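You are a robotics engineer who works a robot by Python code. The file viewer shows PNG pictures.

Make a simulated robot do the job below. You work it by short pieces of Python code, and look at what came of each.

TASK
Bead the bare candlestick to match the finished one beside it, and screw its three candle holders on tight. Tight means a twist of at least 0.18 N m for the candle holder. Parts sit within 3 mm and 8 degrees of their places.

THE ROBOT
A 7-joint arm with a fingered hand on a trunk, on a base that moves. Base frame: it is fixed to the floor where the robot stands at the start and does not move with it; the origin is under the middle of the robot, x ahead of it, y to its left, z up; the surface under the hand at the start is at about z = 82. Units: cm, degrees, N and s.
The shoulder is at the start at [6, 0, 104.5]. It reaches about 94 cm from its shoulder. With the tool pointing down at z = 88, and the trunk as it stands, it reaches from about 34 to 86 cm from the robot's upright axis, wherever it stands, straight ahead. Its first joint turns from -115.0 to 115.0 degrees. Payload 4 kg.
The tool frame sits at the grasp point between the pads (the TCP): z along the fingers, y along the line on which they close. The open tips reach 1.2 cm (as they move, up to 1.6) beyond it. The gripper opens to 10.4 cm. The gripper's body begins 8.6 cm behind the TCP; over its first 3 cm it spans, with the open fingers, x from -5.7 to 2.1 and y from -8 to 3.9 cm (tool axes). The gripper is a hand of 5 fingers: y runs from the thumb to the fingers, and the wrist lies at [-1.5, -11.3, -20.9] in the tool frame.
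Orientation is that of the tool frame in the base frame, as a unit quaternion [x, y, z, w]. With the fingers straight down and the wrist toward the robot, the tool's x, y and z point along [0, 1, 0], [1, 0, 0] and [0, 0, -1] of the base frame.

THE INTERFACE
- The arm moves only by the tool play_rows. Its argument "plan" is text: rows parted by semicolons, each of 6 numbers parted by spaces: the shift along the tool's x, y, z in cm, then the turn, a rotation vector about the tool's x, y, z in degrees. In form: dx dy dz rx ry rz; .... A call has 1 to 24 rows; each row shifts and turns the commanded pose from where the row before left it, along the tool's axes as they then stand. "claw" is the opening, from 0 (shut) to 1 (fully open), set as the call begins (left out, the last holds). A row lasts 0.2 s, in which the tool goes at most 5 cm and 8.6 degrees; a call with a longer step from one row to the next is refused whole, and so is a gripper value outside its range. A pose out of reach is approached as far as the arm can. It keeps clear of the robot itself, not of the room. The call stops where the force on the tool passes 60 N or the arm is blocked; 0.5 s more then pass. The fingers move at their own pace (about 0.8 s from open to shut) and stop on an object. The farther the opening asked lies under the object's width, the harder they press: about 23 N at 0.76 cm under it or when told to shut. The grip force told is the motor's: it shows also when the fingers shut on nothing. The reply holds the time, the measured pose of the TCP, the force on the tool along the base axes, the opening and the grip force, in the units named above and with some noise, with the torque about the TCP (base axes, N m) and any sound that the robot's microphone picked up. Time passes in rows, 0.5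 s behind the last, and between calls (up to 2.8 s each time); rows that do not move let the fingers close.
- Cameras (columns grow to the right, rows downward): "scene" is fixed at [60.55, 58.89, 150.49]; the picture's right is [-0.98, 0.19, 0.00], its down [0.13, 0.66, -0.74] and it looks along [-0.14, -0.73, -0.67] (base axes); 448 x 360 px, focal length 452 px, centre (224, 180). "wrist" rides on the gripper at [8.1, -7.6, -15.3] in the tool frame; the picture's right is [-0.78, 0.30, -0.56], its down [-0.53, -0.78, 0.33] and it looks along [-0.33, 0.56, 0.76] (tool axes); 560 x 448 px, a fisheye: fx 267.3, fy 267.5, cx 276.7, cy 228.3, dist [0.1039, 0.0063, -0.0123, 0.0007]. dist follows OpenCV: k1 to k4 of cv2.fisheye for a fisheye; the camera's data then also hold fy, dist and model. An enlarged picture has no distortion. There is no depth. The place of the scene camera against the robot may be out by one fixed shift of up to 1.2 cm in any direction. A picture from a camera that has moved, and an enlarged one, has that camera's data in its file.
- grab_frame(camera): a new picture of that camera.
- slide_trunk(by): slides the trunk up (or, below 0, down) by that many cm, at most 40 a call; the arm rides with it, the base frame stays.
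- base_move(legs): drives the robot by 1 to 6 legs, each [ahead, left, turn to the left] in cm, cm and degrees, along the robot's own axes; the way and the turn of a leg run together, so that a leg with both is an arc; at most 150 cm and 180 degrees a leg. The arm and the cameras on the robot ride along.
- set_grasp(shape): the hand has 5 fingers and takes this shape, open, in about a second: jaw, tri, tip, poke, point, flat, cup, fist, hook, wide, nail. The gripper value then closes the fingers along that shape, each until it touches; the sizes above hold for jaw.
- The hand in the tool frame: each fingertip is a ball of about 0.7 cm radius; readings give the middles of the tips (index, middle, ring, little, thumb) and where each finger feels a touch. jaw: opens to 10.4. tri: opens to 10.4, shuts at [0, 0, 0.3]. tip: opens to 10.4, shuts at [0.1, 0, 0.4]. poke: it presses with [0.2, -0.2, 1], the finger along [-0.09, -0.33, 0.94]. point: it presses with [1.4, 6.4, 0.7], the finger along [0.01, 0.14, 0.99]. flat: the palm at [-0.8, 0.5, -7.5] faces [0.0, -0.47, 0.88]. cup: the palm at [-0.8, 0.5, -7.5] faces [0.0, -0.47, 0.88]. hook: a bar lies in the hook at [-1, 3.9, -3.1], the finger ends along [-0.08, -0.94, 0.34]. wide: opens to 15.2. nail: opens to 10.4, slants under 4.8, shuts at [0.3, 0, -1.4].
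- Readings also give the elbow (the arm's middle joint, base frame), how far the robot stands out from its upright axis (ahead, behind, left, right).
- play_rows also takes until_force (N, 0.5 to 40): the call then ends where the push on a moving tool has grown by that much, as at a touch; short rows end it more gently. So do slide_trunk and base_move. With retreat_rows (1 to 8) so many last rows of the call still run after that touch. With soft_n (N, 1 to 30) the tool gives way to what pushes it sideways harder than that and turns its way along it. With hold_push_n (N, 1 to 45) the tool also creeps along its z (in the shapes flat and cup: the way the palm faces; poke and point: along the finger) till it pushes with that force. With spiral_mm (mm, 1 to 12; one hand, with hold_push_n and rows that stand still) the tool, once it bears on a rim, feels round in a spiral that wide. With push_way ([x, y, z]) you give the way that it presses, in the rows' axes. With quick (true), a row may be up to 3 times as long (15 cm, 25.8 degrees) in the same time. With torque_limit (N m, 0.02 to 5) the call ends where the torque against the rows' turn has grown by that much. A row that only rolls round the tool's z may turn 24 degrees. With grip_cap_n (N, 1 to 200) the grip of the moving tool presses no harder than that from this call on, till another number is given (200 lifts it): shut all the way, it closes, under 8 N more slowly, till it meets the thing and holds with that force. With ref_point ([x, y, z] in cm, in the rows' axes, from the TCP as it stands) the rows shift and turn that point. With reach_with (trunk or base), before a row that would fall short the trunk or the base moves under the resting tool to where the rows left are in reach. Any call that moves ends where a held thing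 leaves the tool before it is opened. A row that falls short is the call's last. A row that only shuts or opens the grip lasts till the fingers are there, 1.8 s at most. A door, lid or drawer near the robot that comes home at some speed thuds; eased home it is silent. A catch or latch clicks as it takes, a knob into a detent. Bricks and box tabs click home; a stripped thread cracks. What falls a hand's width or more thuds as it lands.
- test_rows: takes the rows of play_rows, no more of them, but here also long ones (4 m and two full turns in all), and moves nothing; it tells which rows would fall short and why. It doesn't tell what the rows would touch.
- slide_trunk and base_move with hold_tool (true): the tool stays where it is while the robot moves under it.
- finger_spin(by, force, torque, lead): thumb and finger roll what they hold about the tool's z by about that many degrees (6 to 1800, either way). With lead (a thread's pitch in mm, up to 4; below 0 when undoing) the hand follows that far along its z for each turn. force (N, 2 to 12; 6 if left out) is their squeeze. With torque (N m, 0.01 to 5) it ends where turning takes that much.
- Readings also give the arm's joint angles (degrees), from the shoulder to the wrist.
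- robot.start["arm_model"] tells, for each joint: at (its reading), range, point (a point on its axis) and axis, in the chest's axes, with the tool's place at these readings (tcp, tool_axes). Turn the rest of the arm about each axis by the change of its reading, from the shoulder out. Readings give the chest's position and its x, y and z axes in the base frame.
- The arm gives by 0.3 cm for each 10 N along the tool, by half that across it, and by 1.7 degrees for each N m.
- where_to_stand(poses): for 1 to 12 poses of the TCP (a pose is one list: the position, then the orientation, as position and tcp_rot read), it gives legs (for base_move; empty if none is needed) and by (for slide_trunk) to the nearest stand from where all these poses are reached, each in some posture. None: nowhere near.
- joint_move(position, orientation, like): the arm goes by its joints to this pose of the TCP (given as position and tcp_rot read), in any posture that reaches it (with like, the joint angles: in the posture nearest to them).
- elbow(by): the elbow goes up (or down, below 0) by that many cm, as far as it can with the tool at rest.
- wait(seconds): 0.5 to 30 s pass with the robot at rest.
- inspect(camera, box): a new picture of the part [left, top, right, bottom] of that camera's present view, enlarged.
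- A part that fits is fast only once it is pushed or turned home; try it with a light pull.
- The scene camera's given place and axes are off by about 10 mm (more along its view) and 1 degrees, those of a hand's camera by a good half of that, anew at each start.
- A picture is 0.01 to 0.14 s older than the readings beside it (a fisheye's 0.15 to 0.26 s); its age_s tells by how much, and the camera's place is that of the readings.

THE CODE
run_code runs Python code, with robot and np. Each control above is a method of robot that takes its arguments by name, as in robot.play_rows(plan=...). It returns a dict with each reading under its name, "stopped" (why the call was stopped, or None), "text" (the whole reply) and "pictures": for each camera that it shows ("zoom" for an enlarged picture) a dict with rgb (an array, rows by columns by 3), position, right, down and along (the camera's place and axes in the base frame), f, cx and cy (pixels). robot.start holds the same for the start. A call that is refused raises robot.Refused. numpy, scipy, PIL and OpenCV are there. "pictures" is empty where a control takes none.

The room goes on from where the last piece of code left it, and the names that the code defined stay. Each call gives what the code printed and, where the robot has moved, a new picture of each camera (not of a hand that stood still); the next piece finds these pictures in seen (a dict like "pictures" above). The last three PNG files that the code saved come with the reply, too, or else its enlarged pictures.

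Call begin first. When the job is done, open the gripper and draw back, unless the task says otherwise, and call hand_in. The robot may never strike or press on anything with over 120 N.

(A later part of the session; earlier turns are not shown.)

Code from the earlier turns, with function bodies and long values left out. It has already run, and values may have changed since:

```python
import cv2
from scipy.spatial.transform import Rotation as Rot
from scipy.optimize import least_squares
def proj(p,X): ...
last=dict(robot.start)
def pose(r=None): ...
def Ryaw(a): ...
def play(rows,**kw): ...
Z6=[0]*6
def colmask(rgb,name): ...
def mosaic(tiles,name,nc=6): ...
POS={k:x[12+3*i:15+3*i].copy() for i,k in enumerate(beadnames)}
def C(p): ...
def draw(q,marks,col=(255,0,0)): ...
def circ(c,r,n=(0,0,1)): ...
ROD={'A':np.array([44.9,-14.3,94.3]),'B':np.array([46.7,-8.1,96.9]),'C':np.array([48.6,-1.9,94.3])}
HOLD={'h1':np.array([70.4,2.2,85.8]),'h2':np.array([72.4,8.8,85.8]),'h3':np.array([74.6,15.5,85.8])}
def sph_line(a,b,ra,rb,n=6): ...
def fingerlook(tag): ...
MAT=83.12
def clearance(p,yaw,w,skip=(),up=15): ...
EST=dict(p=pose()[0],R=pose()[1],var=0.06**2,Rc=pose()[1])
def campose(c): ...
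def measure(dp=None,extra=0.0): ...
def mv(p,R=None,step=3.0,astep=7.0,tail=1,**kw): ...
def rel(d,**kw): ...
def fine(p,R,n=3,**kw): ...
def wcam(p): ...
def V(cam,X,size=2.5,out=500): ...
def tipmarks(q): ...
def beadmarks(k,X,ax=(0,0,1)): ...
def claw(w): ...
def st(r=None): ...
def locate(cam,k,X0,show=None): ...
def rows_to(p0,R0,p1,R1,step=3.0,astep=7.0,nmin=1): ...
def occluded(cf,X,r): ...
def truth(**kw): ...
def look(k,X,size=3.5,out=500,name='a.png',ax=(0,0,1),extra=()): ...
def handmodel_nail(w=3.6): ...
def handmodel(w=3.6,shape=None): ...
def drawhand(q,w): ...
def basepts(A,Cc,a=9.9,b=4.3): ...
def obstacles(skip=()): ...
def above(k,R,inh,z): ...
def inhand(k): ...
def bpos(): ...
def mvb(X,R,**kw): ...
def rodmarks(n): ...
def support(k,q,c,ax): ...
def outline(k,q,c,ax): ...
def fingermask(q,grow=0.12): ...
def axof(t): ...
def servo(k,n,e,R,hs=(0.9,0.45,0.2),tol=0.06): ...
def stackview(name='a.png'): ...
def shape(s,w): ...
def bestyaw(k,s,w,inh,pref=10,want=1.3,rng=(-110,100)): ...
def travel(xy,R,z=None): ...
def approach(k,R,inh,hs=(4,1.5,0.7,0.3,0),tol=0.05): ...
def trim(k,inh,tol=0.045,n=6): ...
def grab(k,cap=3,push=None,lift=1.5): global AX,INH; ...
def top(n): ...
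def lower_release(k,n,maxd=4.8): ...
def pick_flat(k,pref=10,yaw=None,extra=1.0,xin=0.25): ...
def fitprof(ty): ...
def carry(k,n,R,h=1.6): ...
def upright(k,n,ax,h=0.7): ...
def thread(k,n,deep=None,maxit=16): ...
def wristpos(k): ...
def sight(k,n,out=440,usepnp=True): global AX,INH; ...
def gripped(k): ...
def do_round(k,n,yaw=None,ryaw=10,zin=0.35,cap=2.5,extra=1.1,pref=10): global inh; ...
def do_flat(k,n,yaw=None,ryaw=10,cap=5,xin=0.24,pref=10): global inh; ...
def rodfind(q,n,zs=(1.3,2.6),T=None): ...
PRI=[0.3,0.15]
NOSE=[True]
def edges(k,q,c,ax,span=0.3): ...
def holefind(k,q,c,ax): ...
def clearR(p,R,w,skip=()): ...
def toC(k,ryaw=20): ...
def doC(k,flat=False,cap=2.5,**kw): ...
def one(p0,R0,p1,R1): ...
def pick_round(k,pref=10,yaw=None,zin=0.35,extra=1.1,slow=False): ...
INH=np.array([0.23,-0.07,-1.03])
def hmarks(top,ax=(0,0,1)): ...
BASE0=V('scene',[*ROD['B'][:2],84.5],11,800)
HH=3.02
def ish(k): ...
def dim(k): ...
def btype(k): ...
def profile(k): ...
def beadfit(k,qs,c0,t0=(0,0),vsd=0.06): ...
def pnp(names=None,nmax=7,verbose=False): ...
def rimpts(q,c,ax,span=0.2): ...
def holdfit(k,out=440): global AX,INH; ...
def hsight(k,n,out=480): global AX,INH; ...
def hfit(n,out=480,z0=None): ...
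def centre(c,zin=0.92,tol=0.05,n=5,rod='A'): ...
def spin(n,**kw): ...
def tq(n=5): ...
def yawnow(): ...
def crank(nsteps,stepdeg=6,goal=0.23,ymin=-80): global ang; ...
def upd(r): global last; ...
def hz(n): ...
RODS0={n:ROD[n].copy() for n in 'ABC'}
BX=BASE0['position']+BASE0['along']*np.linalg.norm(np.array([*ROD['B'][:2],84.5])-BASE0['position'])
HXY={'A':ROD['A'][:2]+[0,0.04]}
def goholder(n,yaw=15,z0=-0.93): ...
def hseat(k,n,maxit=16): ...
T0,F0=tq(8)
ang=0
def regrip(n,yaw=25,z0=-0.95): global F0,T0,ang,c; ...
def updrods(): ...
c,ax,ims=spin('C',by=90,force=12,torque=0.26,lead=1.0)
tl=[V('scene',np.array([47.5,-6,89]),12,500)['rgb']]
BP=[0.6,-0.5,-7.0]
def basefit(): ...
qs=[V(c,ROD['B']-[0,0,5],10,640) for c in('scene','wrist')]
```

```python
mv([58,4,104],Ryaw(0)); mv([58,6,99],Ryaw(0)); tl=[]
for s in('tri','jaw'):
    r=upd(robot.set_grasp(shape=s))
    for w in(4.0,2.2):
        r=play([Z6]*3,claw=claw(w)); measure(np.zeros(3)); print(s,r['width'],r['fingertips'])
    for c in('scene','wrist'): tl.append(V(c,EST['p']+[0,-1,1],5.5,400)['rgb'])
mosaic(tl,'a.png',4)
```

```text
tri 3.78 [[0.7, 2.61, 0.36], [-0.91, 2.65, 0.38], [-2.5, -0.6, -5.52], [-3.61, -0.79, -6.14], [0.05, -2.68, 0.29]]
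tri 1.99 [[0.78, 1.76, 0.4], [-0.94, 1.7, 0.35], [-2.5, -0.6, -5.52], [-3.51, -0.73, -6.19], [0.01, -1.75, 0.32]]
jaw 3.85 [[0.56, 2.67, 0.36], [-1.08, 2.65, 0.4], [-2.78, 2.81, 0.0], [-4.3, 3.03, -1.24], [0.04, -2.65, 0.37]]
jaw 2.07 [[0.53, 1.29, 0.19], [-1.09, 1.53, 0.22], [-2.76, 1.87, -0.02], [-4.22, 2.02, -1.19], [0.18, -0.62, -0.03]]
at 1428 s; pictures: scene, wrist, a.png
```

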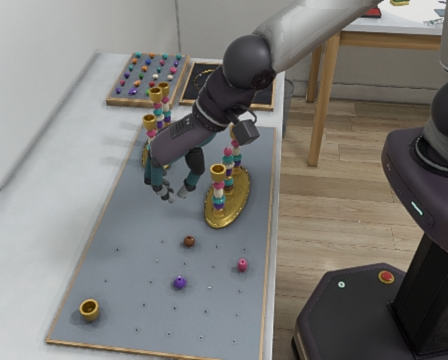

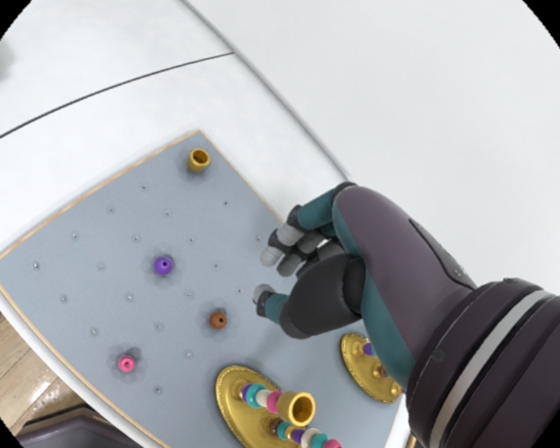

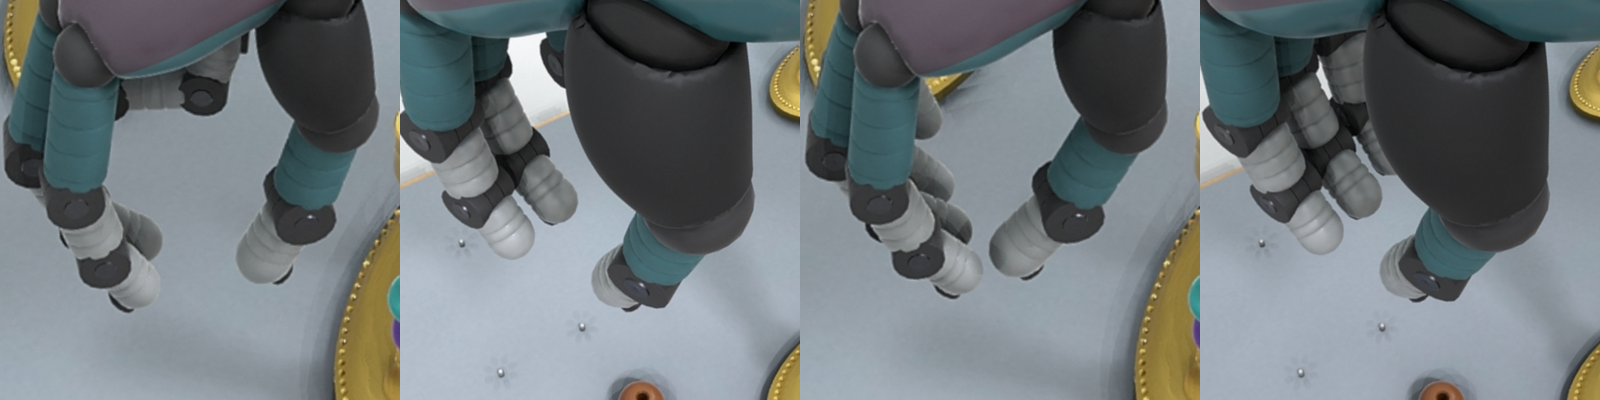

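```python
r=upd(robot.set_grasp(shape='tri')); r=play([Z6]*2,claw=claw(4.0)); measure(np.zeros(3))
TG=np.array([-0.07,0.1,0.92])
def centre(c,zin=0.92,tol=0.06,n=6,rod='A'):
    for i in range(n):
        e=EST['R'].inv().apply(c-EST['p'])-TG
        if np.abs(e[:2]).max()<tol and abs(e[2])<0.12: break
        rel(0.7*EST['R'].apply(e),step=0.3,until_force=3); c,ax,ims=hfit(rod,z0=c[2])
    return c
def goholder(n,yaw=15,z0=-0.93):
    R=Ryaw(yaw); T=np.array([*ROD[n][:2],ROD[n][2]+z0+HH/2+0.92]); play([Z6],claw=claw(4.0))
    if np.linalg.norm(EST['p'][:2]-T[:2])>1 : mv([*EST['p'][:2],104]); mv([*T[:2],104],R)
    mv(T+[0,0,3.0],R,step=1.0); c,ax,ims=hfit(n,z0=ROD[n][2]+z0+HH/2)
    e=EST['R'].inv().apply(c-EST['p'])-TG; rel(EST['R'].apply(e),step=0.5,until_force=3); c,ax,ims=hfit(n,z0=ROD[n][2]+z0+HH/2); return centre(c,rod=n)
def crank(nsteps,stepdeg=6,goal=0.23,ymin=-80):
    global ang
    T,F=tq(2)
    for i in range(nsteps):
        Fl=F-F0; d=np.clip(0.012*Fl*[1,1,0.6],-0.06,0.06); dt=pose()[1].inv().apply(d)
        s=stepdeg if np.hypot(*Fl[:2])<4 else 0
        r=play([[*(dt/3),0,0,s/3]]*3,**(dict(torque_limit=0.15) if s else {})); ang+=s; T,F=tq(4); ft=last['fingertips']
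        print(ang,'yaw %.0f'%yawnow(),'Tz now %.2f mean %.3f'%(r['wrist_torque'][2],T[2]),F,r['finger_force'],r['width'],ft[0][:2],ft[1][:2],ft[4][:2])
        if T[2]>goal or np.hypot(*F[:2])>7 or r['stopped'] or yawnow()<ymin or abs(ft[4][0])>0.45: break
    measure()
c=goholder('C',20); T0,F0=tq(8); print('zero',T0.round(3),F0)
r=play([Z6]*2,claw=0,grip_cap_n=200); print(r['width'],r['finger_force'],r['touch'],r['fingertips']); ang=0; T,F=tq(3); print(T,F)
crank(7,stepdeg=4,goal=0.24,ymin=-50); updrods()
mosaic([V(cam,c,3.5,400)['rgb'] for cam in('scene','wrist')],'a.png')
```

```text
holder e [ 0.06  0.03 -0.92] tilt [-0.4 -0.3] in hand [0.11 0.08 3.88]
holder e [ 0.07  0.01 -0.93] tilt [-0.7 -0.3] in hand [0.   0.12 0.97]
holder e [ 0.06  0.   -0.94] tilt [-0.6 -0.2] in hand [-0.05  0.09  0.92]
zero [-0.01  0.   -0.01] [-0.35  0.16 -0.07]
1.94 16.3 [[0.64, 1.23, 0.37], [-0.71, 1.33, 0.41], None, None, [-0.1, -1.4, 0.35]] [[0.87, 1.5, 0.41], [-0.94, 1.73, 0.44], [-2.59, -0.71, -6.03], [-3.62, -0.8, -6.55], [-0.06, -1.9, 0.33]]
[-0.   -0.01 -0.02] [0.63 1.1  0.2 ]
4 yaw 16 Tz now 0.03 mean 0.018 [ 0.47  2.7  -0.3 ] 15.9 1.89 [0.84, 1.53] [-0.76, 1.73] [-0.06, -1.85]
8 yaw 12 Tz now 0.06 mean 0.077 [0.65 0.72 0.  ] 22.9 1.79 [0.91, 1.36] [-0.8, 1.72] [-0.09, -1.78]
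12 yaw 8 Tz now 0.19 mean 0.235 [ 1.15  2.45 -0.22] 23.3 1.8 [0.89, 1.36] [-0.97, 1.64] [-0.07, -1.78]
16 yaw 4 Tz now 0.29 mean 0.270 [-1.1   0.8  -2.17] 23.4 1.8 [0.89, 1.36] [-0.97, 1.64] [-0.07, -1.78]
base shift [ 0.76 -0.08] turn -8.98 68
at 1457 s; pictures: scene, wrist, a.png
```

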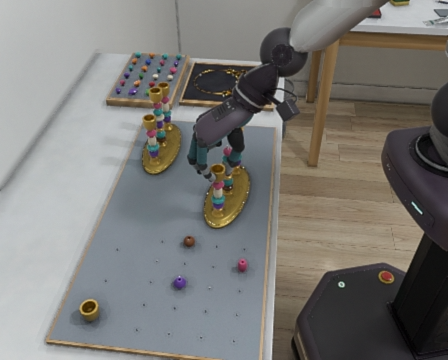

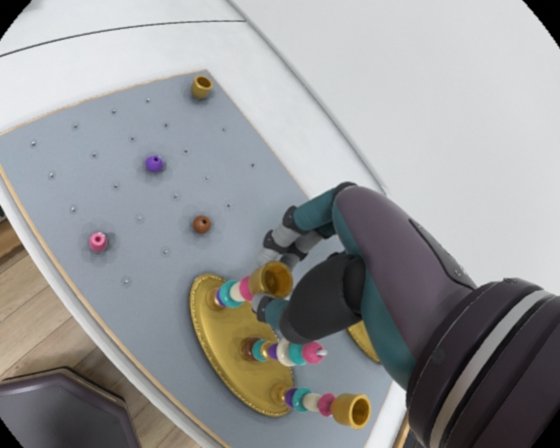

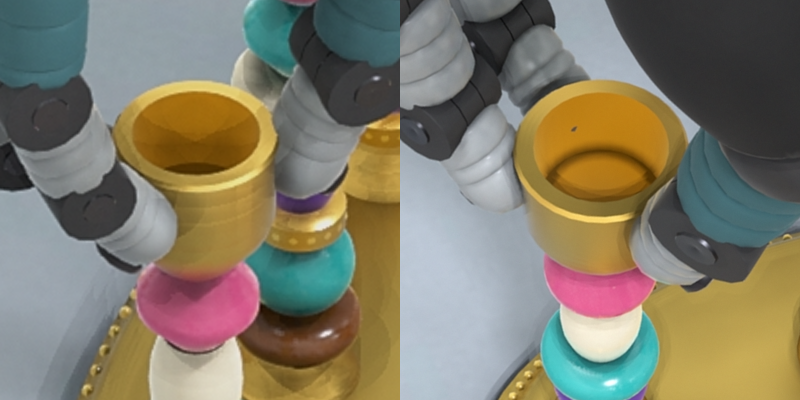

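```python
r=play([Z6]*2,claw=claw(4.0)); measure(np.zeros(3)); rel([0,0,4],step=0.8,until_force=3); mv([*EST['p'][:2],104])
NOSE[0]=False; PRI[:]=[0.3,0.15]
k='h3'; inh=pick_round(k,yaw=-10,zin=0.35+HH/2-0.95,extra=1.1)
updrods(); print(ROD); q=V('scene',ROD['B']-[0,0,0.5],1.5,300); print('rod B off',rodfind(q,'B',(0.25,0.7))[0])
qs=[V(c,POS[k],3.5,400) for c in('scene','wrist')]; mosaic([draw(q,tipmarks(q)+hmarks(HOLD[k])) for q in qs],'a.png')
```

```text
4 [-0.04 -0.14  3.93] | 1.8 [-0.1   0.    1.83] | 0.7 [-0.01 -0.03  0.7 ] | 0.25 [0.06 0.01 0.29] | [-0.01  0.01  0.05] | 
base shift [ 0.77 -0.06] turn -8.87 55
{'A': array([ 44.68, -14.  ,  94.13]), 'B': array([47.61, -8.1 , 96.63]), 'C': array([50.56, -2.18, 94.11])}
rod B off -0.24499999999999966
at 1478 s; pictures: scene, wrist, a.png
```

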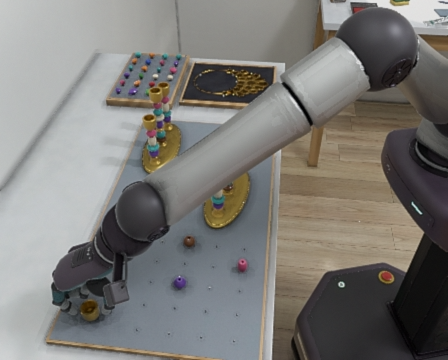

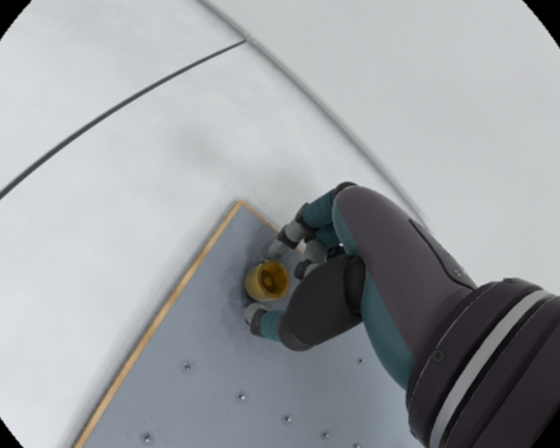

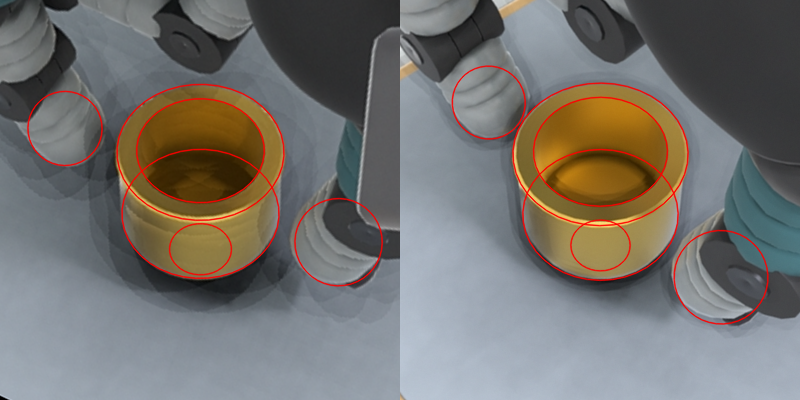

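```python
ims=grab(k,cap=6,lift=0.8); print(gripped(k))
if gripped(k):
    R=Ryaw(10); T=ROD['B']+[5,1,HH/2+2.5]-R.apply(INH); mv([*EST['p'][:2],102.5]); mv([*T[:2],102.5],R); mv(T,R,step=1.2); truth(); i1=holdfit(k)
    updrods(); q=V('scene',ROD['B']-[0,0,0.5],1.5,300); o,rt=rodfind(q,'B',(0.25,0.7)); print('rod B off',o)
    if abs(o)<0.08: ROD['B']=ROD['B']+o*rt
    NOSE[0]=True; PRI[:]=[0.1,0.03]
    mvb(ROD['B']+[0,0,HH/2+1.3],R,step=1.2); e,ax,ims=hsight(k,'B',out=440); mosaic(i1+ims,'b.png',4)
```

```text
shut 1479.3 2.59 6.1 [-0.8, 0.6, 0.2]
inh [-0.31  0.05  1.3 ] tilt [0.3 1.8] w 2.59 ff 6.1 tips [-0.05, 1.78, 0.41] [0.02, -1.91, 0.33] touch [[0.04, 1.26, 0.32], [0.04, -1.42, 0.27]]
inh [-0.26  0.01  1.04] tilt [0.1 0.8] w 2.58 ff 6.1 tips [-0.05, 1.78, 0.41] [0.02, -1.91, 0.33] touch [[0.02, 1.31, 0.44], [0.02, -1.4, 0.35]]
True
inh [-0.21  0.05  1.05] tilt [ 1.5 -1.3] w 2.32 ff 6.0 tips [0.06, 1.86, 0.4] [0.09, -1.93, 0.28] touch [[-0.01, 1.37, 0.41], [-0.03, -1.31, 0.31]]
base shift [ 0.77 -0.08] turn -8.91 66
rod B off -0.004999999999999454
e [0.07 0.07 1.3 ] tilt [ 1.2 -1.5] inh [-0.23  0.04  1.05] rod w -0.03 w 2.32
at 1490 s; pictures: scene, wrist, b.png
```

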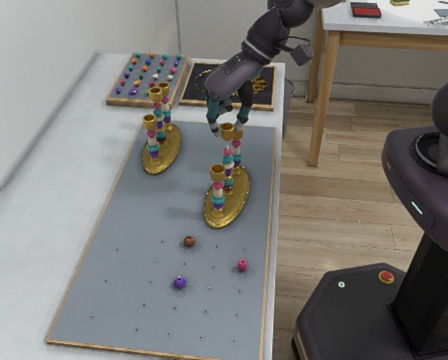

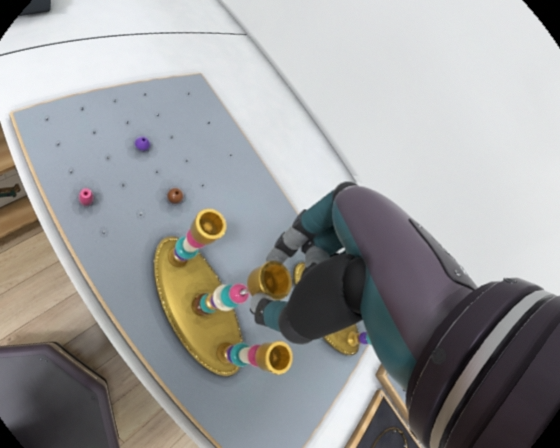

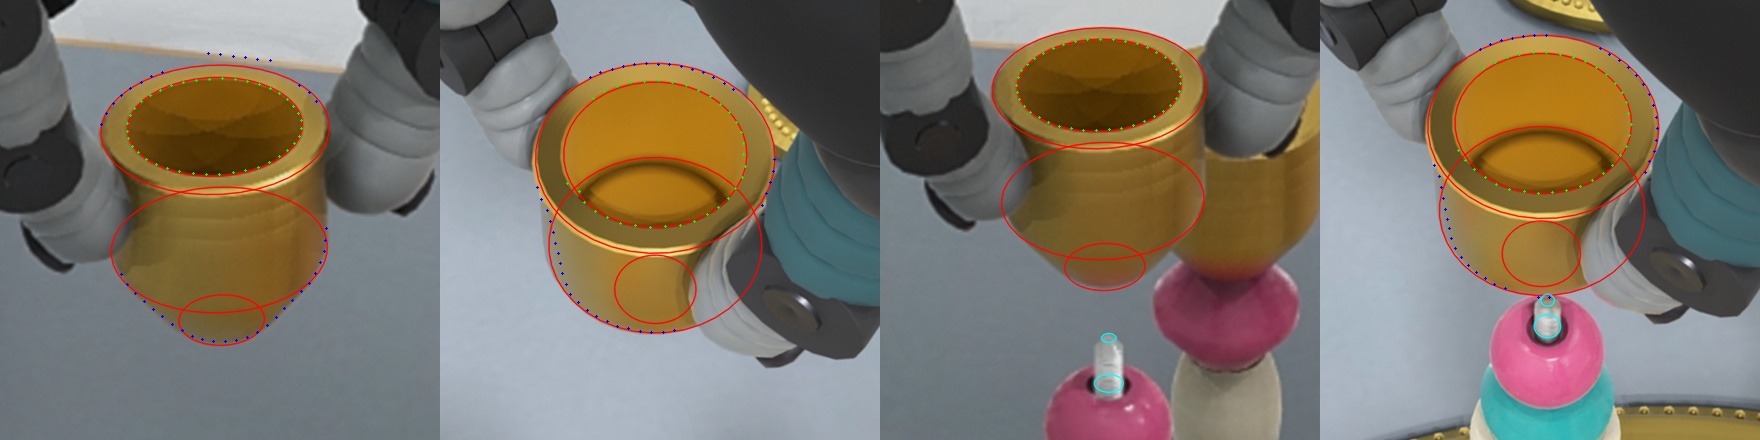

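```python
upright(k,'B',ax,h=1.15); e,ax,ims=hseat(k,'B'); mosaic(ims,'a.png')
```

```text
e [-0.23  0.01  1.03] tilt [ 0.4 -0.5] inh [-0.2   0.02  1.04] rod w -0.03 w 2.36
  t 1492.0 F [0.2, -0.1, -0.3] e [ 0.08 -0.02  0.41] tilt [ 0.2 -0.4] inh [-0.25  0.06  1.14] rod w -0.03 w 2.36
  t 1493.1 F [-0.6, -0.1, -0.7] e [0.14 0.07 0.16] tilt [-1.1 -0.7] inh [-0.21  0.03  1.06] rod w -0.03 w 2.5
  t 1493.9 F [0.01, -0.08, -0.5] e [ 0.13 -0.02  0.11] tilt [-2.3 -0.9] inh [-0.22  0.03  1.1 ] rod w -0.03 w 2.37
  t 1495.1 F [-0.01, 0.05, -0.15] e [-0.03 -0.03  0.19] tilt [-0.6 -0.8] inh [-0.22  0.04  1.03] rod w -0.03 w 2.54
  t 1496.5 F [0.26, 0.15, -0.69] e [-0.07  0.06  0.03] tilt [-0.5 -0.8] inh [-0.21  0.03  1.03] rod w -0.03 w 2.54
  t 1497.4 F [0.06, 0.06, -0.94] e [-0.05  0.06  0.04] tilt [-0.7 -0.8] inh [-0.23  0.04  1.04] rod w -0.03 w 2.54
  t 1498.4 F [0.24, 0.11, -0.7] e [ 0.01 -0.01  0.08] tilt [-0.6 -0.8] inh [-0.23  0.05  1.03] rod w -0.03 w 2.54
  t 1499.6 F [-0.21, 0.17, -0.34] e [ 0.09  0.03 -0.1 ] tilt [-0.5 -0.8] inh [-0.22  0.05  1.05] rod w -0.03 w 2.5
  t 1500.7 F [0.32, -0.06, -0.54] e [-0.06 -0.03 -0.21] tilt [-0.3 -0.7] inh [-0.23  0.02  1.1 ] rod w -0.03 w 2.38
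  t 1502.3 F [-0.14, 0.28, -0.58] e [ 0.07 -0.02 -0.39] tilt [ 0.  -0.7] inh [-0.22  0.04  1.06] rod w -0.03 w 2.37
  t 1503.9 F [-0.48, 0.38, -0.79] e [ 0.05  0.01 -0.64] tilt [ 0.3 -3.1] inh [-0.19  0.02  1.08] rod w -0.03 w 2.35
STOP stopped in row 3: the force on the tool changed by as much as was asked; the commanded pose now lies on the row's line, as far along as the tool got
  t 1505.3 F [0.53, 1.78, -1.49] e [ 0.01 -0.03 -0.73] tilt [-0.3 -0. ] inh [-0.17  0.01  1.11] rod w -0.03 w 2.33
at 1506 s; pictures: scene, wrist, a.png
```

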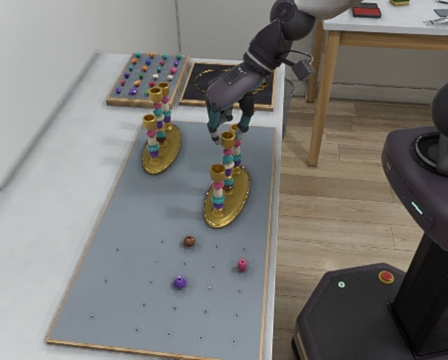

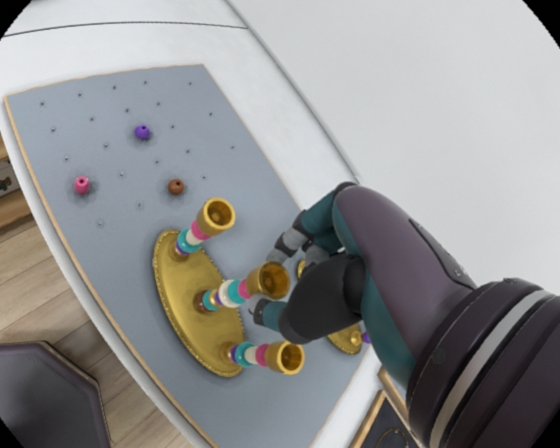

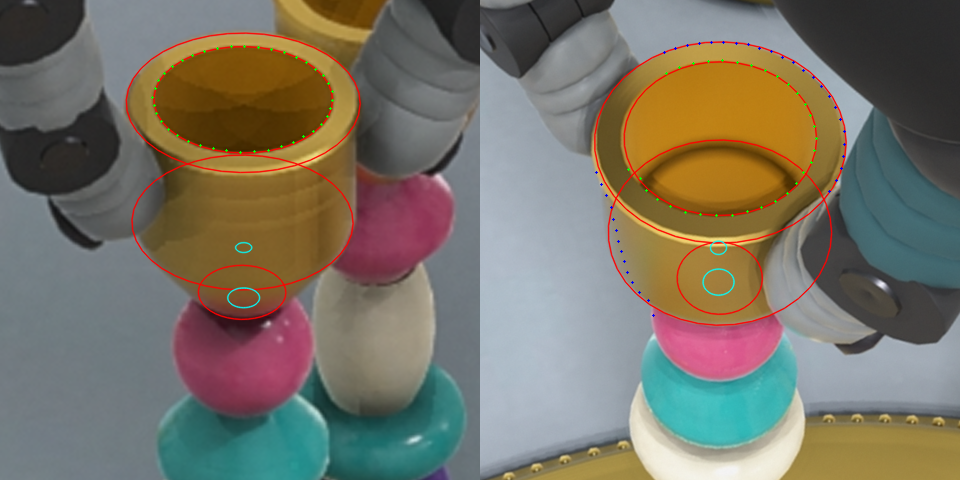

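```python
r=play([Z6]*2,claw=claw(3.7)); measure(np.zeros(3)); PRI[:]=[0.2,0.02]; TG=np.array([-0.02,-0.06,0.92])
mv(EST['p'],Ryaw(10),astep=3,until_force=3); c,ax,ims=hfit('B'); c=centre(c,rod='B',tol=0.05); print(hz('B'))
c,ax,ims=spin('B',by=450,force=6,torque=0.07,lead=1.0); print(hz('B'),yawnow())
if 'stopped' not in last['text']:
    c,ax,ims=spin('B',by=420,force=8,torque=0.08,lead=1.0); print(hz('B'),yawnow())
mosaic(ims,'a.png',2)
```

```text
holder e [ 0.04  0.07 -0.68] tilt [-0.6 -0.3] in hand [0.01 0.08 1.02]
holder e [ 0.04  0.05 -0.69] tilt [-0.6 -0.2] in hand [-0.02  0.09  1.05]
holder e [ 0.04  0.04 -0.69] tilt [-0.5 -0.1] in hand [-0.06  0.    1.01]
holder e [ 0.03  0.02 -0.7 ] tilt [-0.5 -0.1] in hand [-0.1  -0.15  0.96]
holder e [ 0.04  0.04 -0.69] tilt [-0.6 -0.2] in hand [-0.13 -0.15  0.9 ]
holder e [ 0.04  0.04 -0.69] tilt [-0.7 -0.2] in hand [-0.06 -0.08  0.89]
(-0.903, 0.015)
  >> ['fingers rolled: 452.0', 'strokes: 12']
1538.8 ['force: [0.1, -0.2, -0.3]', 'mean force: [-0.23, 0.05, -0.05]', 'wrist_torque: [0.05, -0.02, 0.01]', 'width: 2.85', 'fingers rolled: 452.0', 'strokes: 12']
holder e [ 0.03  0.04 -0.81] tilt [-0.5 -0.1] in hand [-0.06 -0.01  0.85]
(-0.811, -0.012) 10.139474108058034
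  >> ['fingers rolled: 419.0', 'strokes: 11']
1563.6 ['force: [0.4, -0.1, 0.3]', 'mean force: [-1.11, -0.46, 0.11]', 'wrist_torque: [0.03, -0.02, 0.0]', 'width: 2.58', 'fingers rolled: 419.0', 'strokes: 11']
holder e [ 0.01  0.02 -0.9 ] tilt [-0.2  0.6] in hand [-0.02 -0.01  0.87]
(-0.926, -0.011) 10.139474108058034
at 1564 s; pictures: scene, wrist, a.png
```

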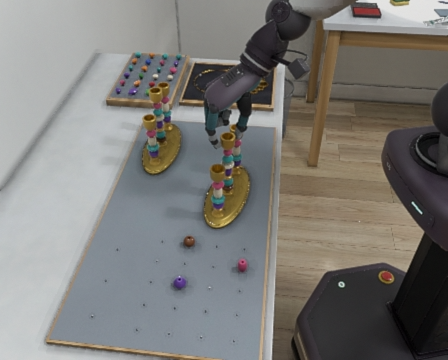

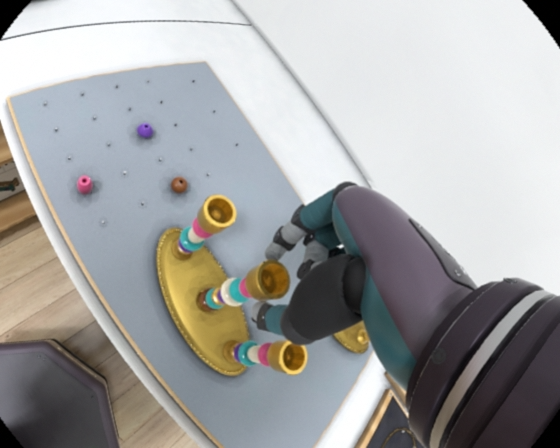

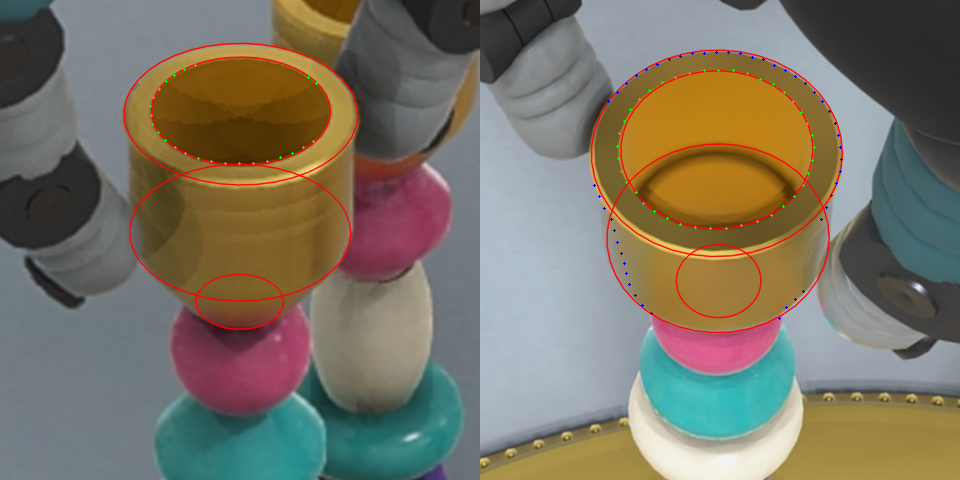

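```python
c,ax,ims=spin('B',by=90,force=9,torque=0.07,lead=1.0); print(hz('B'),yawnow())
r=play([Z6]*2,claw=claw(4.0)); measure(np.zeros(3)); rel([0,0,4],step=0.8,until_force=3); mv([*EST['p'][:2],105])
r=upd(robot.set_grasp(shape='tri')); r=play([Z6]*2,claw=claw(4.0)); measure(np.zeros(3)); TG=np.array([-0.07,0.1,0.92]); updrods()
c=goholder('B',35,-0.95); T0,F0=tq(8); print('zero',T0.round(3),F0)
r=play([Z6]*3,claw=0,grip_cap_n=200); print(r['width'],r['finger_force'],r['touch']); ang=0
crank(14,stepdeg=5,goal=0.235,ymin=-45); updrods()
mosaic([V(cam,c,3.5,400)['rgb'] for cam in('scene','wrist')],'a.png')
```

```text
>> ['fingers rolled: 89.0', 'strokes: 4']
1574.7 ['force: [0.2, -0.4, -0.8]', 'mean force: [-0.07, 0.17, -0.05]', 'wrist_torque: [-0.02, 0.01, -0.02]', 'width: 2.79', 'fingers rolled: 89.0', 'strokes: 4']
holder e [-0.12  0.03 -0.72] tilt [0.5 2.1] in hand [ 0.06 -0.11  0.7 ]
(-0.946, -0.01) 10.139474108058034
base shift [ 0.76 -0.07] turn -8.99 66
holder e [ 0.04  0.05 -0.93] tilt [-0.5 -0.4] in hand [ 0.08 -0.01  3.86]
holder e [ 0.05  0.09 -0.91] tilt [-0.7 -0.6] in hand [-0.14  0.09  0.96]
holder e [ 0.06  0.08 -0.91] tilt [-0.8 -0.5] in hand [-0.16  0.08  0.9 ]
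holder e [ 0.05  0.09 -0.91] tilt [-0.7 -0.7] in hand [-0.09  0.12  0.84]
zero [-0.01  0.01 -0.01] [ 0.2  -0.18 -0.12]
1.8 16.4 [[0.61, 1.33, 0.37], [-0.73, 1.31, 0.41], None, None, [0.08, -1.29, 0.31]]
5 yaw 30 Tz now 0.08 mean 0.065 [-1.73  1.3  -1.65] 23.0 1.68 [0.78, 1.47] [-0.99, 1.72] [0.1, -1.83]
10 yaw 25 Tz now 0.06 mean 0.062 [-0.98  0.78 -3.25] 22.9 1.59 [0.78, 1.47] [-0.99, 1.72] [0.1, -1.83]
15 yaw 20 Tz now 0.08 mean 0.080 [-1.98  1.98  0.17] 23.1 1.59 [0.78, 1.47] [-0.99, 1.72] [0.1, -1.83]
20 yaw 15 Tz now 0.07 mean 0.043 [-0.2   1.2  -0.23] 22.5 1.58 [0.93, 1.63] [-0.99, 1.72] [0.1, -1.83]
25 yaw 10 Tz now 0.06 mean 0.080 [-0.53 -0.55 -0.52] 22.7 1.66 [0.86, 1.54] [-0.99, 1.72] [-0.08, -1.85]
30 yaw 5 Tz now 0.08 mean 0.085 [-0.12  0.62 -0.62] 23.1 1.63 [0.92, 1.59] [-0.99, 1.72] [0.1, -1.82]
35 yaw -0 Tz now 0.07 mean 0.052 [ 2.95  0.1  -0.6 ] 22.9 1.63 [0.75, 1.59] [-1.03, 1.67] [0.1, -1.82]
40 yaw -5 Tz now 0.11 mean 0.073 [-0.1   0.57 -3.73] 23.1 1.6 [0.8, 1.48] [-1.03, 1.67] [-0.07, -1.74]
45 yaw -10 Tz now 0.11 mean 0.080 [ 0.25  1.02 -1.18] 22.6 1.6 [0.76, 1.58] [-0.92, 1.74] [0.01, -1.81]
50 yaw -15 Tz now 0.11 mean 0.082 [ 0.47  0.97 -0.45] 23.2 1.65 [0.8, 1.57] [-0.92, 1.74] [0.01, -1.81]
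55 yaw -20 Tz now 0.09 mean 0.085 [ 1.    0.83 -0.08] 23.0 1.65 [0.9, 1.54] [-0.92, 1.74] [0.01, -1.81]
60 yaw -25 Tz now 0.12 mean 0.098 [ 2.55  0.92 -0.98] 22.7 1.66 [0.9, 1.54] [-0.92, 1.74] [0.09, -1.74]
65 yaw -30 Tz now 0.09 mean 0.087 [ 1.52 -1.12 -0.98] 23.3 1.65 [0.9, 1.54] [-0.92, 1.74] [0.09, -1.74]
70 yaw -35 Tz now 0.09 mean 0.100 [-0.15 -1.35 -2.97] 23.2 1.64 [0.86, 1.49] [-0.92, 1.74] [-0.07, -1.71]
base shift [ 0.77 -0.09] turn -9.64 65
at 1627 s; pictures: scene, wrist, a.png
```

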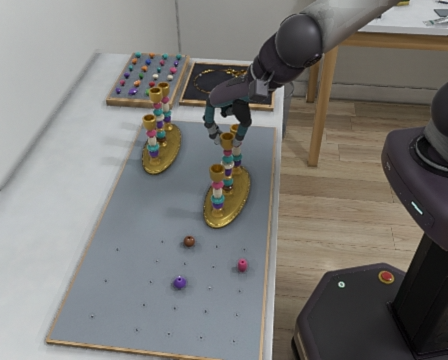

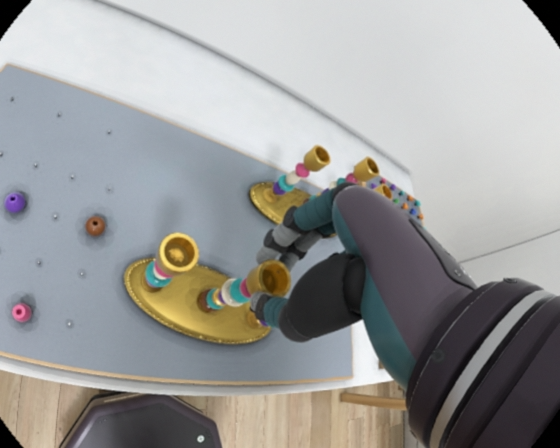

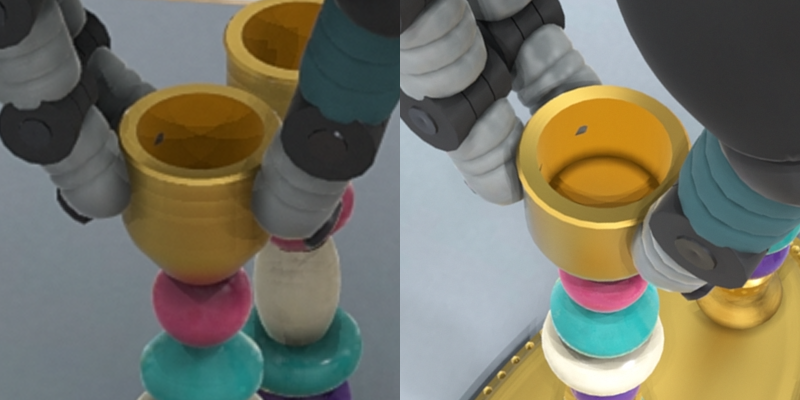

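```python
def regrip(n,yaw=35,z0=-0.96):
    global T0,F0,ang,c
    r=play([Z6]*2,claw=claw(4.0)); measure(np.zeros(3))
    rel([0,0,3],step=0.8,until_force=3); updrods()
    c=goholder(n,yaw,z0); T0,F0=tq(6); print('zero',T0.round(3),F0,hz(n))
    r=play([Z6]*3,claw=0,grip_cap_n=200); print(r['width'],r['finger_force'],r['touch']); ang=0
regrip('B',35); crank(14,stepdeg=5,goal=0.235,ymin=-45); updrods()
mosaic([V(cam,c,3.5,400)['rgb'] for cam in('scene','wrist')],'a.png')
```

```text
base shift [ 0.77 -0.09] turn -9.62 65
holder e [ 0.05  0.05 -0.95] tilt [-0.6 -0.5] in hand [0.09 0.05 3.86]
holder e [ 0.06  0.06 -0.94] tilt [-0.6 -0.6] in hand [-0.01  0.    1.08]
holder e [ 0.04  0.06 -0.94] tilt [-0.6 -0.7] in hand [0.02 0.03 0.96]
holder e [ 0.05  0.07 -0.94] tilt [-0.6 -0.6] in hand [-0.08  0.11  0.84]
zero [0.01 0.   0.  ] [-0.15  0.23  0.23] (-0.95, -0.025)
2.12 16.0 [[0.63, 1.24, 0.39], [-0.66, 1.32, 0.37], None, None, [-0.1, -1.21, 0.27]]
5 yaw 30 Tz now 0.03 mean 0.050 [-2.17  2.85 -0.12] 23.0 1.95 [0.93, 1.64] [-0.81, 1.95] [-0.08, -1.7]
10 yaw 25 Tz now 0.12 mean 0.100 [-0.48  1.93  0.25] 23.2 1.83 [1.03, 1.51] [-0.81, 1.95] [0.08, -1.7]
15 yaw 20 Tz now 0.12 mean 0.095 [3.55 1.65 0.1 ] 22.9 1.84 [0.99, 1.61] [-0.73, 1.89] [0.1, -1.57]
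20 yaw 15 Tz now 0.12 mean 0.095 [0.35 0.6  0.23] 22.9 1.85 [1.06, 1.62] [-0.84, 1.81] [0.09, -1.62]
25 yaw 10 Tz now 0.14 mean 0.098 [-2.45 -0.85  0.82] 23.0 1.82 [1.06, 1.62] [-0.84, 1.81] [0.09, -1.62]
30 yaw 5 Tz now 0.13 mean 0.130 [3.9  1.77 0.32] 23.1 1.88 [1.0, 1.62] [-0.84, 1.81] [0.05, -1.59]
30 yaw 5 Tz now 0.10 mean 0.090 [-1.05  1.68 -1.57] 22.7 1.83 [0.92, 1.63] [-0.84, 1.81] [0.11, -1.74]
35 yaw 0 Tz now 0.11 mean 0.115 [0.72 1.95 0.12] 22.9 1.79 [0.91, 1.52] [-0.84, 1.81] [-0.01, -1.67]
40 yaw -5 Tz now 0.18 mean 0.150 [1.93 0.12 0.4 ] 22.4 1.81 [0.91, 1.52] [-0.84, 1.81] [-0.01, -1.67]
45 yaw -10 Tz now 0.12 mean 0.135 [ 1.35 -0.17 -2.92] 23.2 1.81 [0.91, 1.52] [-0.84, 1.81] [-0.01, -1.67]
50 yaw -15 Tz now 0.15 mean 0.143 [ 1.52  0.4  -0.05] 22.8 1.81 [0.91, 1.52] [-0.84, 1.81] [0.08, -1.64]
55 yaw -20 Tz now 0.15 mean 0.125 [1.5  0.33 0.15] 22.5 1.8 [0.91, 1.52] [-0.87, 1.82] [0.08, -1.64]
60 yaw -25 Tz now 0.14 mean 0.143 [ 1.62  2.28 -1.6 ] 23.1 1.83 [0.91, 1.52] [-0.87, 1.82] [0.02, -1.68]
65 yaw -30 Tz now 0.18 mean 0.138 [ 0.82  0.98 -2.97] 22.8 1.85 [1.04, 1.48] [-0.87, 1.82] [0.11, -1.7]
base shift [ 0.75 -0.12] turn -9.96 64
at 1678 s; pictures: scene, wrist, a.png
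```

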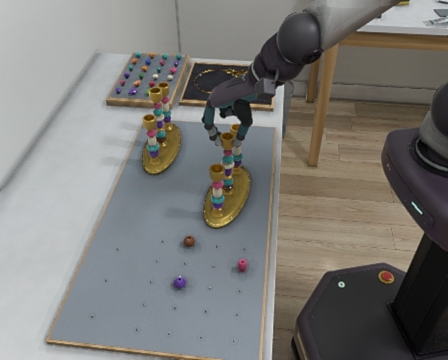

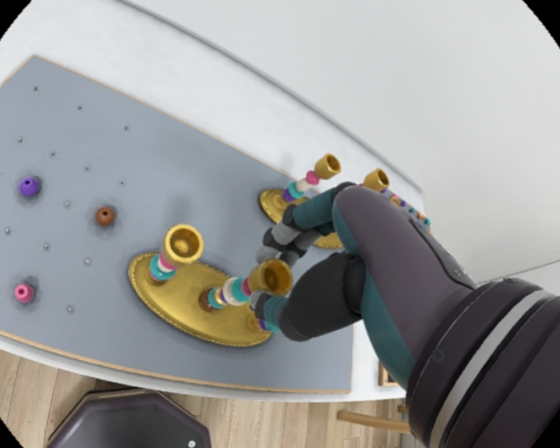

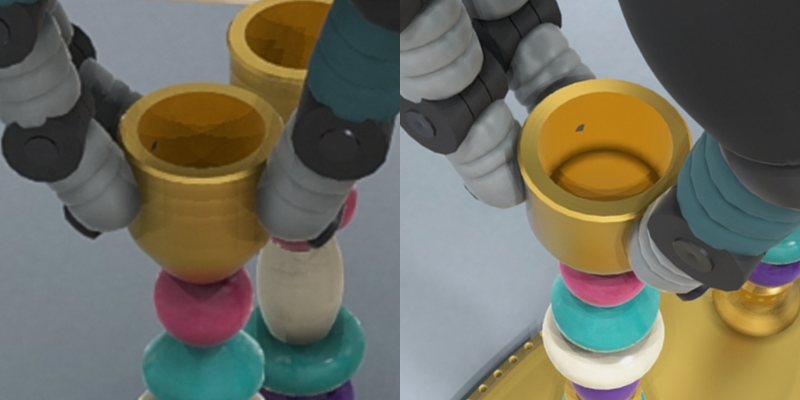

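```python
regrip('B',35); crank(15,stepdeg=5,goal=0.235,ymin=-45); updrods()
mosaic([V(cam,c,3.5,400)['rgb'] for cam in('scene','wrist')],'a.png')
```

```text
base shift [ 0.75 -0.12] turn -9.97 64
holder e [ 0.06  0.05 -0.95] tilt [-0.6 -0.4] in hand [0.08 0.02 3.87]
holder e [ 0.06  0.09 -0.93] tilt [-0.7 -0.5] in hand [-0.04  0.03  0.91]
holder e [ 0.06  0.09 -0.93] tilt [-0.7 -0.5] in hand [-0.09  0.01  0.85]
holder e [ 0.07  0.09 -0.93] tilt [-0.8 -0.5] in hand [-0.1   0.11  0.87]
zero [ 0.01 -0.01 -0.  ] [-0.32  0.15 -0.13] (-0.956, -0.02)
1.94 18.2 [[0.66, 1.24, 0.4], [-0.7, 1.42, 0.36], None, None, [0.02, -1.3, 0.29]]
5 yaw 30 Tz now 0.09 mean 0.130 [-0.17  2.17  0.18] 23.0 1.86 [0.97, 1.51] [-1.05, 1.77] [-0.17, -1.7]
10 yaw 25 Tz now 0.20 mean 0.155 [-2.2   2.88  1.35] 22.7 1.85 [0.97, 1.51] [-1.05, 1.77] [-0.17, -1.7]
15 yaw 20 Tz now 0.17 mean 0.147 [-1.2   2.2  -0.08] 23.0 1.86 [0.87, 1.58] [-1.05, 1.77] [-0.17, -1.7]
20 yaw 15 Tz now 0.16 mean 0.145 [3.  1.4 0. ] 22.8 1.84 [0.87, 1.58] [-0.86, 1.8] [0.0, -1.69]
25 yaw 10 Tz now 0.18 mean 0.168 [1.38 3.3  0.35] 22.6 1.84 [0.98, 1.49] [-1.0, 1.87] [0.06, -1.69]
30 yaw 5 Tz now 0.20 mean 0.165 [0.17 3.12 0.  ] 23.1 1.86 [0.88, 1.53] [-1.0, 1.87] [-0.1, -1.63]
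35 yaw 0 Tz now 0.17 mean 0.163 [0.88 2.42 0.35] 22.5 1.85 [0.75, 1.48] [-0.84, 1.9] [-0.1, -1.63]
40 yaw -5 Tz now 0.20 mean 0.188 [0.12 2.08 0.1 ] 23.2 1.85 [0.75, 1.48] [-0.84, 1.9] [-0.1, -1.63]
45 yaw -10 Tz now 0.16 mean 0.147 [1.98 0.45 0.03] 22.7 1.85 [0.93, 1.43] [-0.68, 1.88] [-0.01, -1.7]
50 yaw -15 Tz now 0.17 mean 0.115 [ 1.8  -0.5   1.15] 22.6 1.8 [1.01, 1.6] [-0.78, 1.8] [0.2, -1.69]
55 yaw -20 Tz now 0.09 mean 0.095 [2.05 0.4  0.02] 23.0 1.76 [1.01, 1.6] [-0.84, 1.91] [-0.01, -1.69]
60 yaw -25 Tz now 0.15 mean 0.120 [1.48 0.05 0.62] 23.3 1.77 [0.93, 1.4] [-0.84, 1.91] [-0.11, -1.72]
65 yaw -30 Tz now 0.19 mean 0.195 [ 0.12  0.63 -0.38] 22.6 1.72 [0.93, 1.4] [-1.02, 1.77] [0.01, -1.72]
70 yaw -35 Tz now 0.22 mean 0.190 [1.9  0.35 0.88] 23.1 1.72 [0.93, 1.4] [-0.88, 1.81] [0.01, -1.72]
75 yaw -40 Tz now 0.20 mean 0.203 [ 2.27  1.02 -0.02] 22.8 1.71 [0.93, 1.4] [-0.88, 1.81] [-0.13, -1.69]
base shift [ 0.72 -0.27] turn -11.33 61
at 1730 s; pictures: scene, wrist, a.png
```

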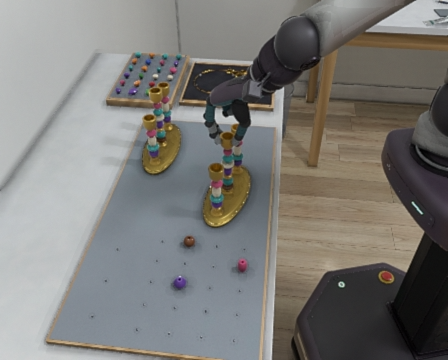

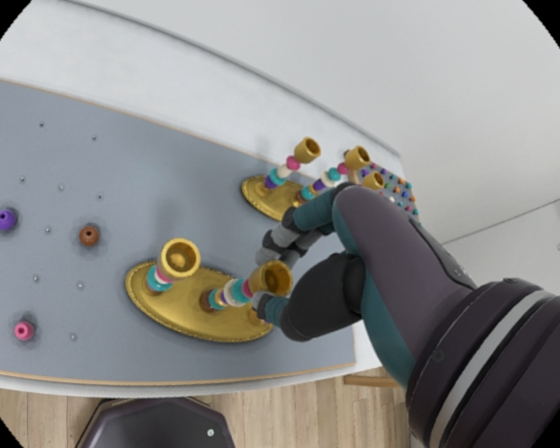

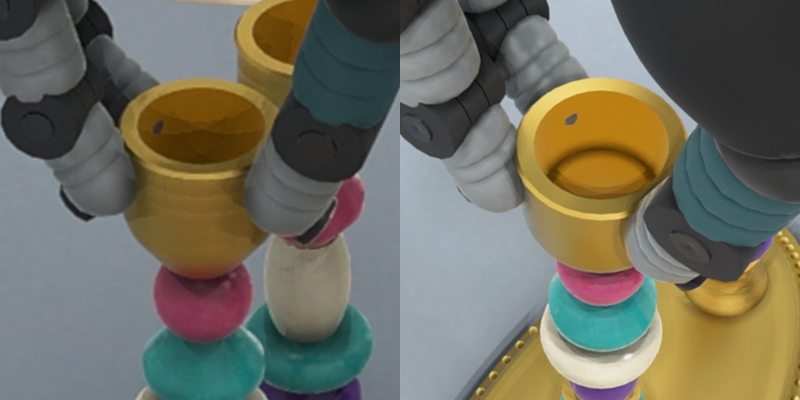

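```python
regrip('B',35); F0=F0+[0,0,3.0]; crank(12,stepdeg=5,goal=0.235,ymin=-45); updrods(); T,F=tq(6); print(T.round(3),F)
mosaic([V(cam,c,3.5,400)['rgb'] for cam in('scene','wrist')],'a.png')
```

```text
base shift [ 0.72 -0.28] turn -11.32 61
holder e [ 0.06  0.06 -0.95] tilt [-0.5 -0.4] in hand [0.07 0.04 3.88]
holder e [ 0.05  0.09 -0.94] tilt [-0.5 -0.5] in hand [-0.    0.06  0.97]
holder e [ 0.06  0.06 -0.95] tilt [-0.6 -0.4] in hand [-0.06  0.04  0.88]
holder e [ 0.06  0.07 -0.95] tilt [-0.6 -0.5] in hand [-0.06  0.09  0.86]
zero [ 0.   -0.01 -0.  ] [ 0.03 -0.5   0.07] (-0.966, -0.023)
2.17 16.1 [[0.58, 1.24, 0.3], [-0.74, 1.34, 0.3], None, None, [-0.2, -1.31, 0.27]]
5 yaw 31 Tz now 0.05 mean 0.090 [ 0.45  1.73 -0.15] 17.4 1.99 [0.89, 1.54] [-0.93, 1.76] [-0.06, -1.81]
10 yaw 25 Tz now 0.14 mean 0.163 [0.9  1.75 1.18] 23.0 1.86 [0.88, 1.48] [-0.96, 1.69] [-0.08, -1.73]
15 yaw 20 Tz now 0.24 mean 0.215 [-0.75  0.68  0.25] 23.3 1.83 [0.79, 1.47] [-0.96, 1.69] [0.01, -1.74]
20 yaw 15 Tz now 0.21 mean 0.178 [1.02 0.88 0.62] 23.4 1.82 [0.79, 1.47] [-0.96, 1.69] [0.04, -1.82]
25 yaw 10 Tz now 0.14 mean 0.117 [1.2  0.97 1.02] 23.0 1.87 [0.79, 1.47] [-0.98, 1.62] [-0.06, -1.79]
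30 yaw 5 Tz now 0.20 mean 0.130 [ 1.23 -0.67  0.45] 23.2 1.89 [0.94, 1.48] [-0.81, 1.79] [-0.16, -1.75]
35 yaw 0 Tz now 0.25 mean 0.202 [ 1.2  -0.28  0.97] 22.6 1.86 [0.94, 1.48] [-0.81, 1.79] [-0.16, -1.75]
40 yaw -5 Tz now 0.24 mean 0.013 [6.17 3.62 3.08] 22.5 1.84 [1.36, 0.94] [-1.27, -0.08] [1.41, 0.25]
base shift [ 0.36 -0.69] turn -10.35 65
[-0.01  0.05 -0.  ] [6.68 3.93 3.93]
at 1770 s; pictures: scene, wrist, a.png
```

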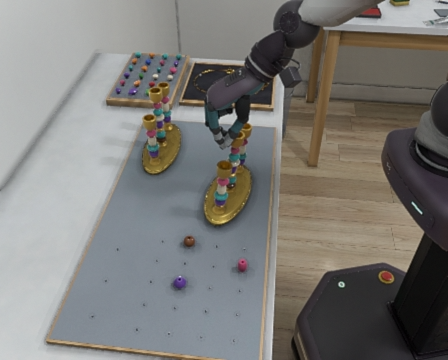

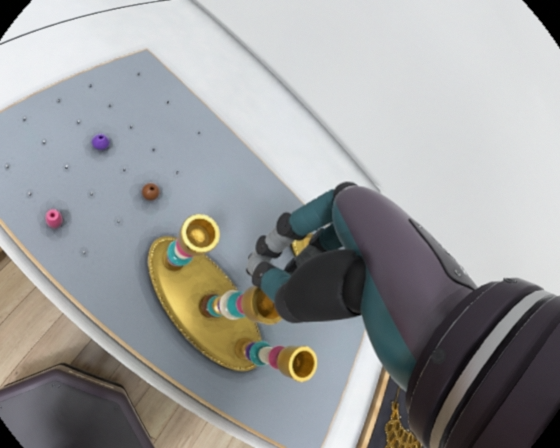

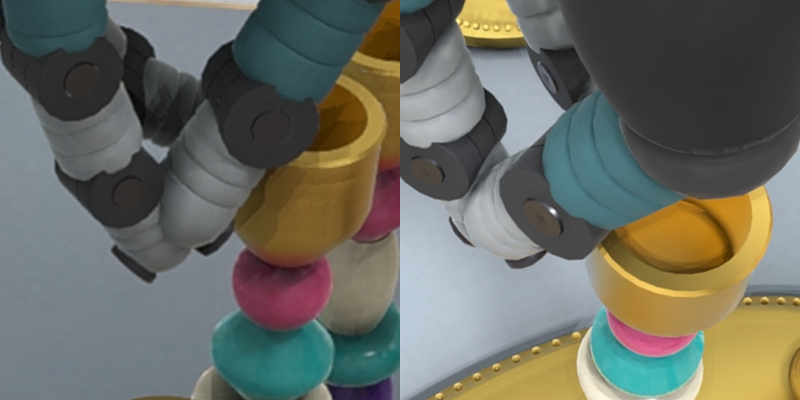

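```python
tl=[V('scene',np.array([47,-8,91]),12,450)['rgb']]
for i in range(12):
    d=np.array([F[0],F[1],0.3*max(F[2],0)]); d=d/np.linalg.norm(d)*0.3 if np.linalg.norm(F)>1 else np.array([0.25,0.15,0.03])
    r=rel(d,step=0.1,tail=0); T,F=tq(2); print(EST['p'],F,last['fingertips'][0],last['fingertips'][4],last.get('touch'))
    if np.linalg.norm(F)<1.0 and i>2: break
measure(); tl.append(V('scene',np.array([47,-8,91]),12,450)['rgb']); tl.append(V('scene',EST['p'],4.5,450)['rgb']); mosaic(tl,'a.png')
```

```text
[47.87 -7.89 98.12] [5.4  1.25 2.3 ] [1.36, 0.94, 0.49] [1.41, 0.25, -0.22] [None, [-0.88, -0.51, 0.04], None, None, None]
[48.1  -7.82 98.12] [4.2 0.2 0.2] [1.36, 0.94, 0.49] [1.41, 0.25, -0.22] [None, [-0.91, -0.57, 0.04], None, None, None]
[48.37 -7.85 98.09] [ 2.65 -1.6   0.65] [1.36, 0.94, 0.49] [1.22, 0.29, -0.15] [None, [-0.82, -0.7, 0.02], None, None, None]
[48.63 -7.98 98.06] [ 2.7  -1.35 -0.05] [1.36, 0.94, 0.49] [1.22, 0.29, -0.15] [None, [-0.84, -0.74, 0.02], None, None, None]
[48.89 -8.14 98.06] [ 3.2  -2.05  0.4 ] [1.36, 0.94, 0.49] [1.22, 0.29, -0.15] [None, [-0.78, -0.71, 0.04], None, None, None]
STOP stopped in row 5: the held thing left the tool; the commanded pose is now the measured one
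[49.07 -8.32 98.05] [ 2.15 -2.25 -1.5 ] [1.21, 0.89, 0.46] [1.0, 0.37, -0.17] [None, [-0.74, -0.67, -0.15], None, None, None]
[49.25 -8.55 98.03] [ 2.7  -1.15 -0.9 ] [1.22, 0.3, 0.43] [0.35, 0.67, -0.36] None
[49.51 -8.64 98.  ] [-0.3   0.35  0.5 ] [0.81, 0.34, 0.39] [-0.05, 0.67, -0.24] None
at 1786 s; pictures: scene, wrist, a.png
```

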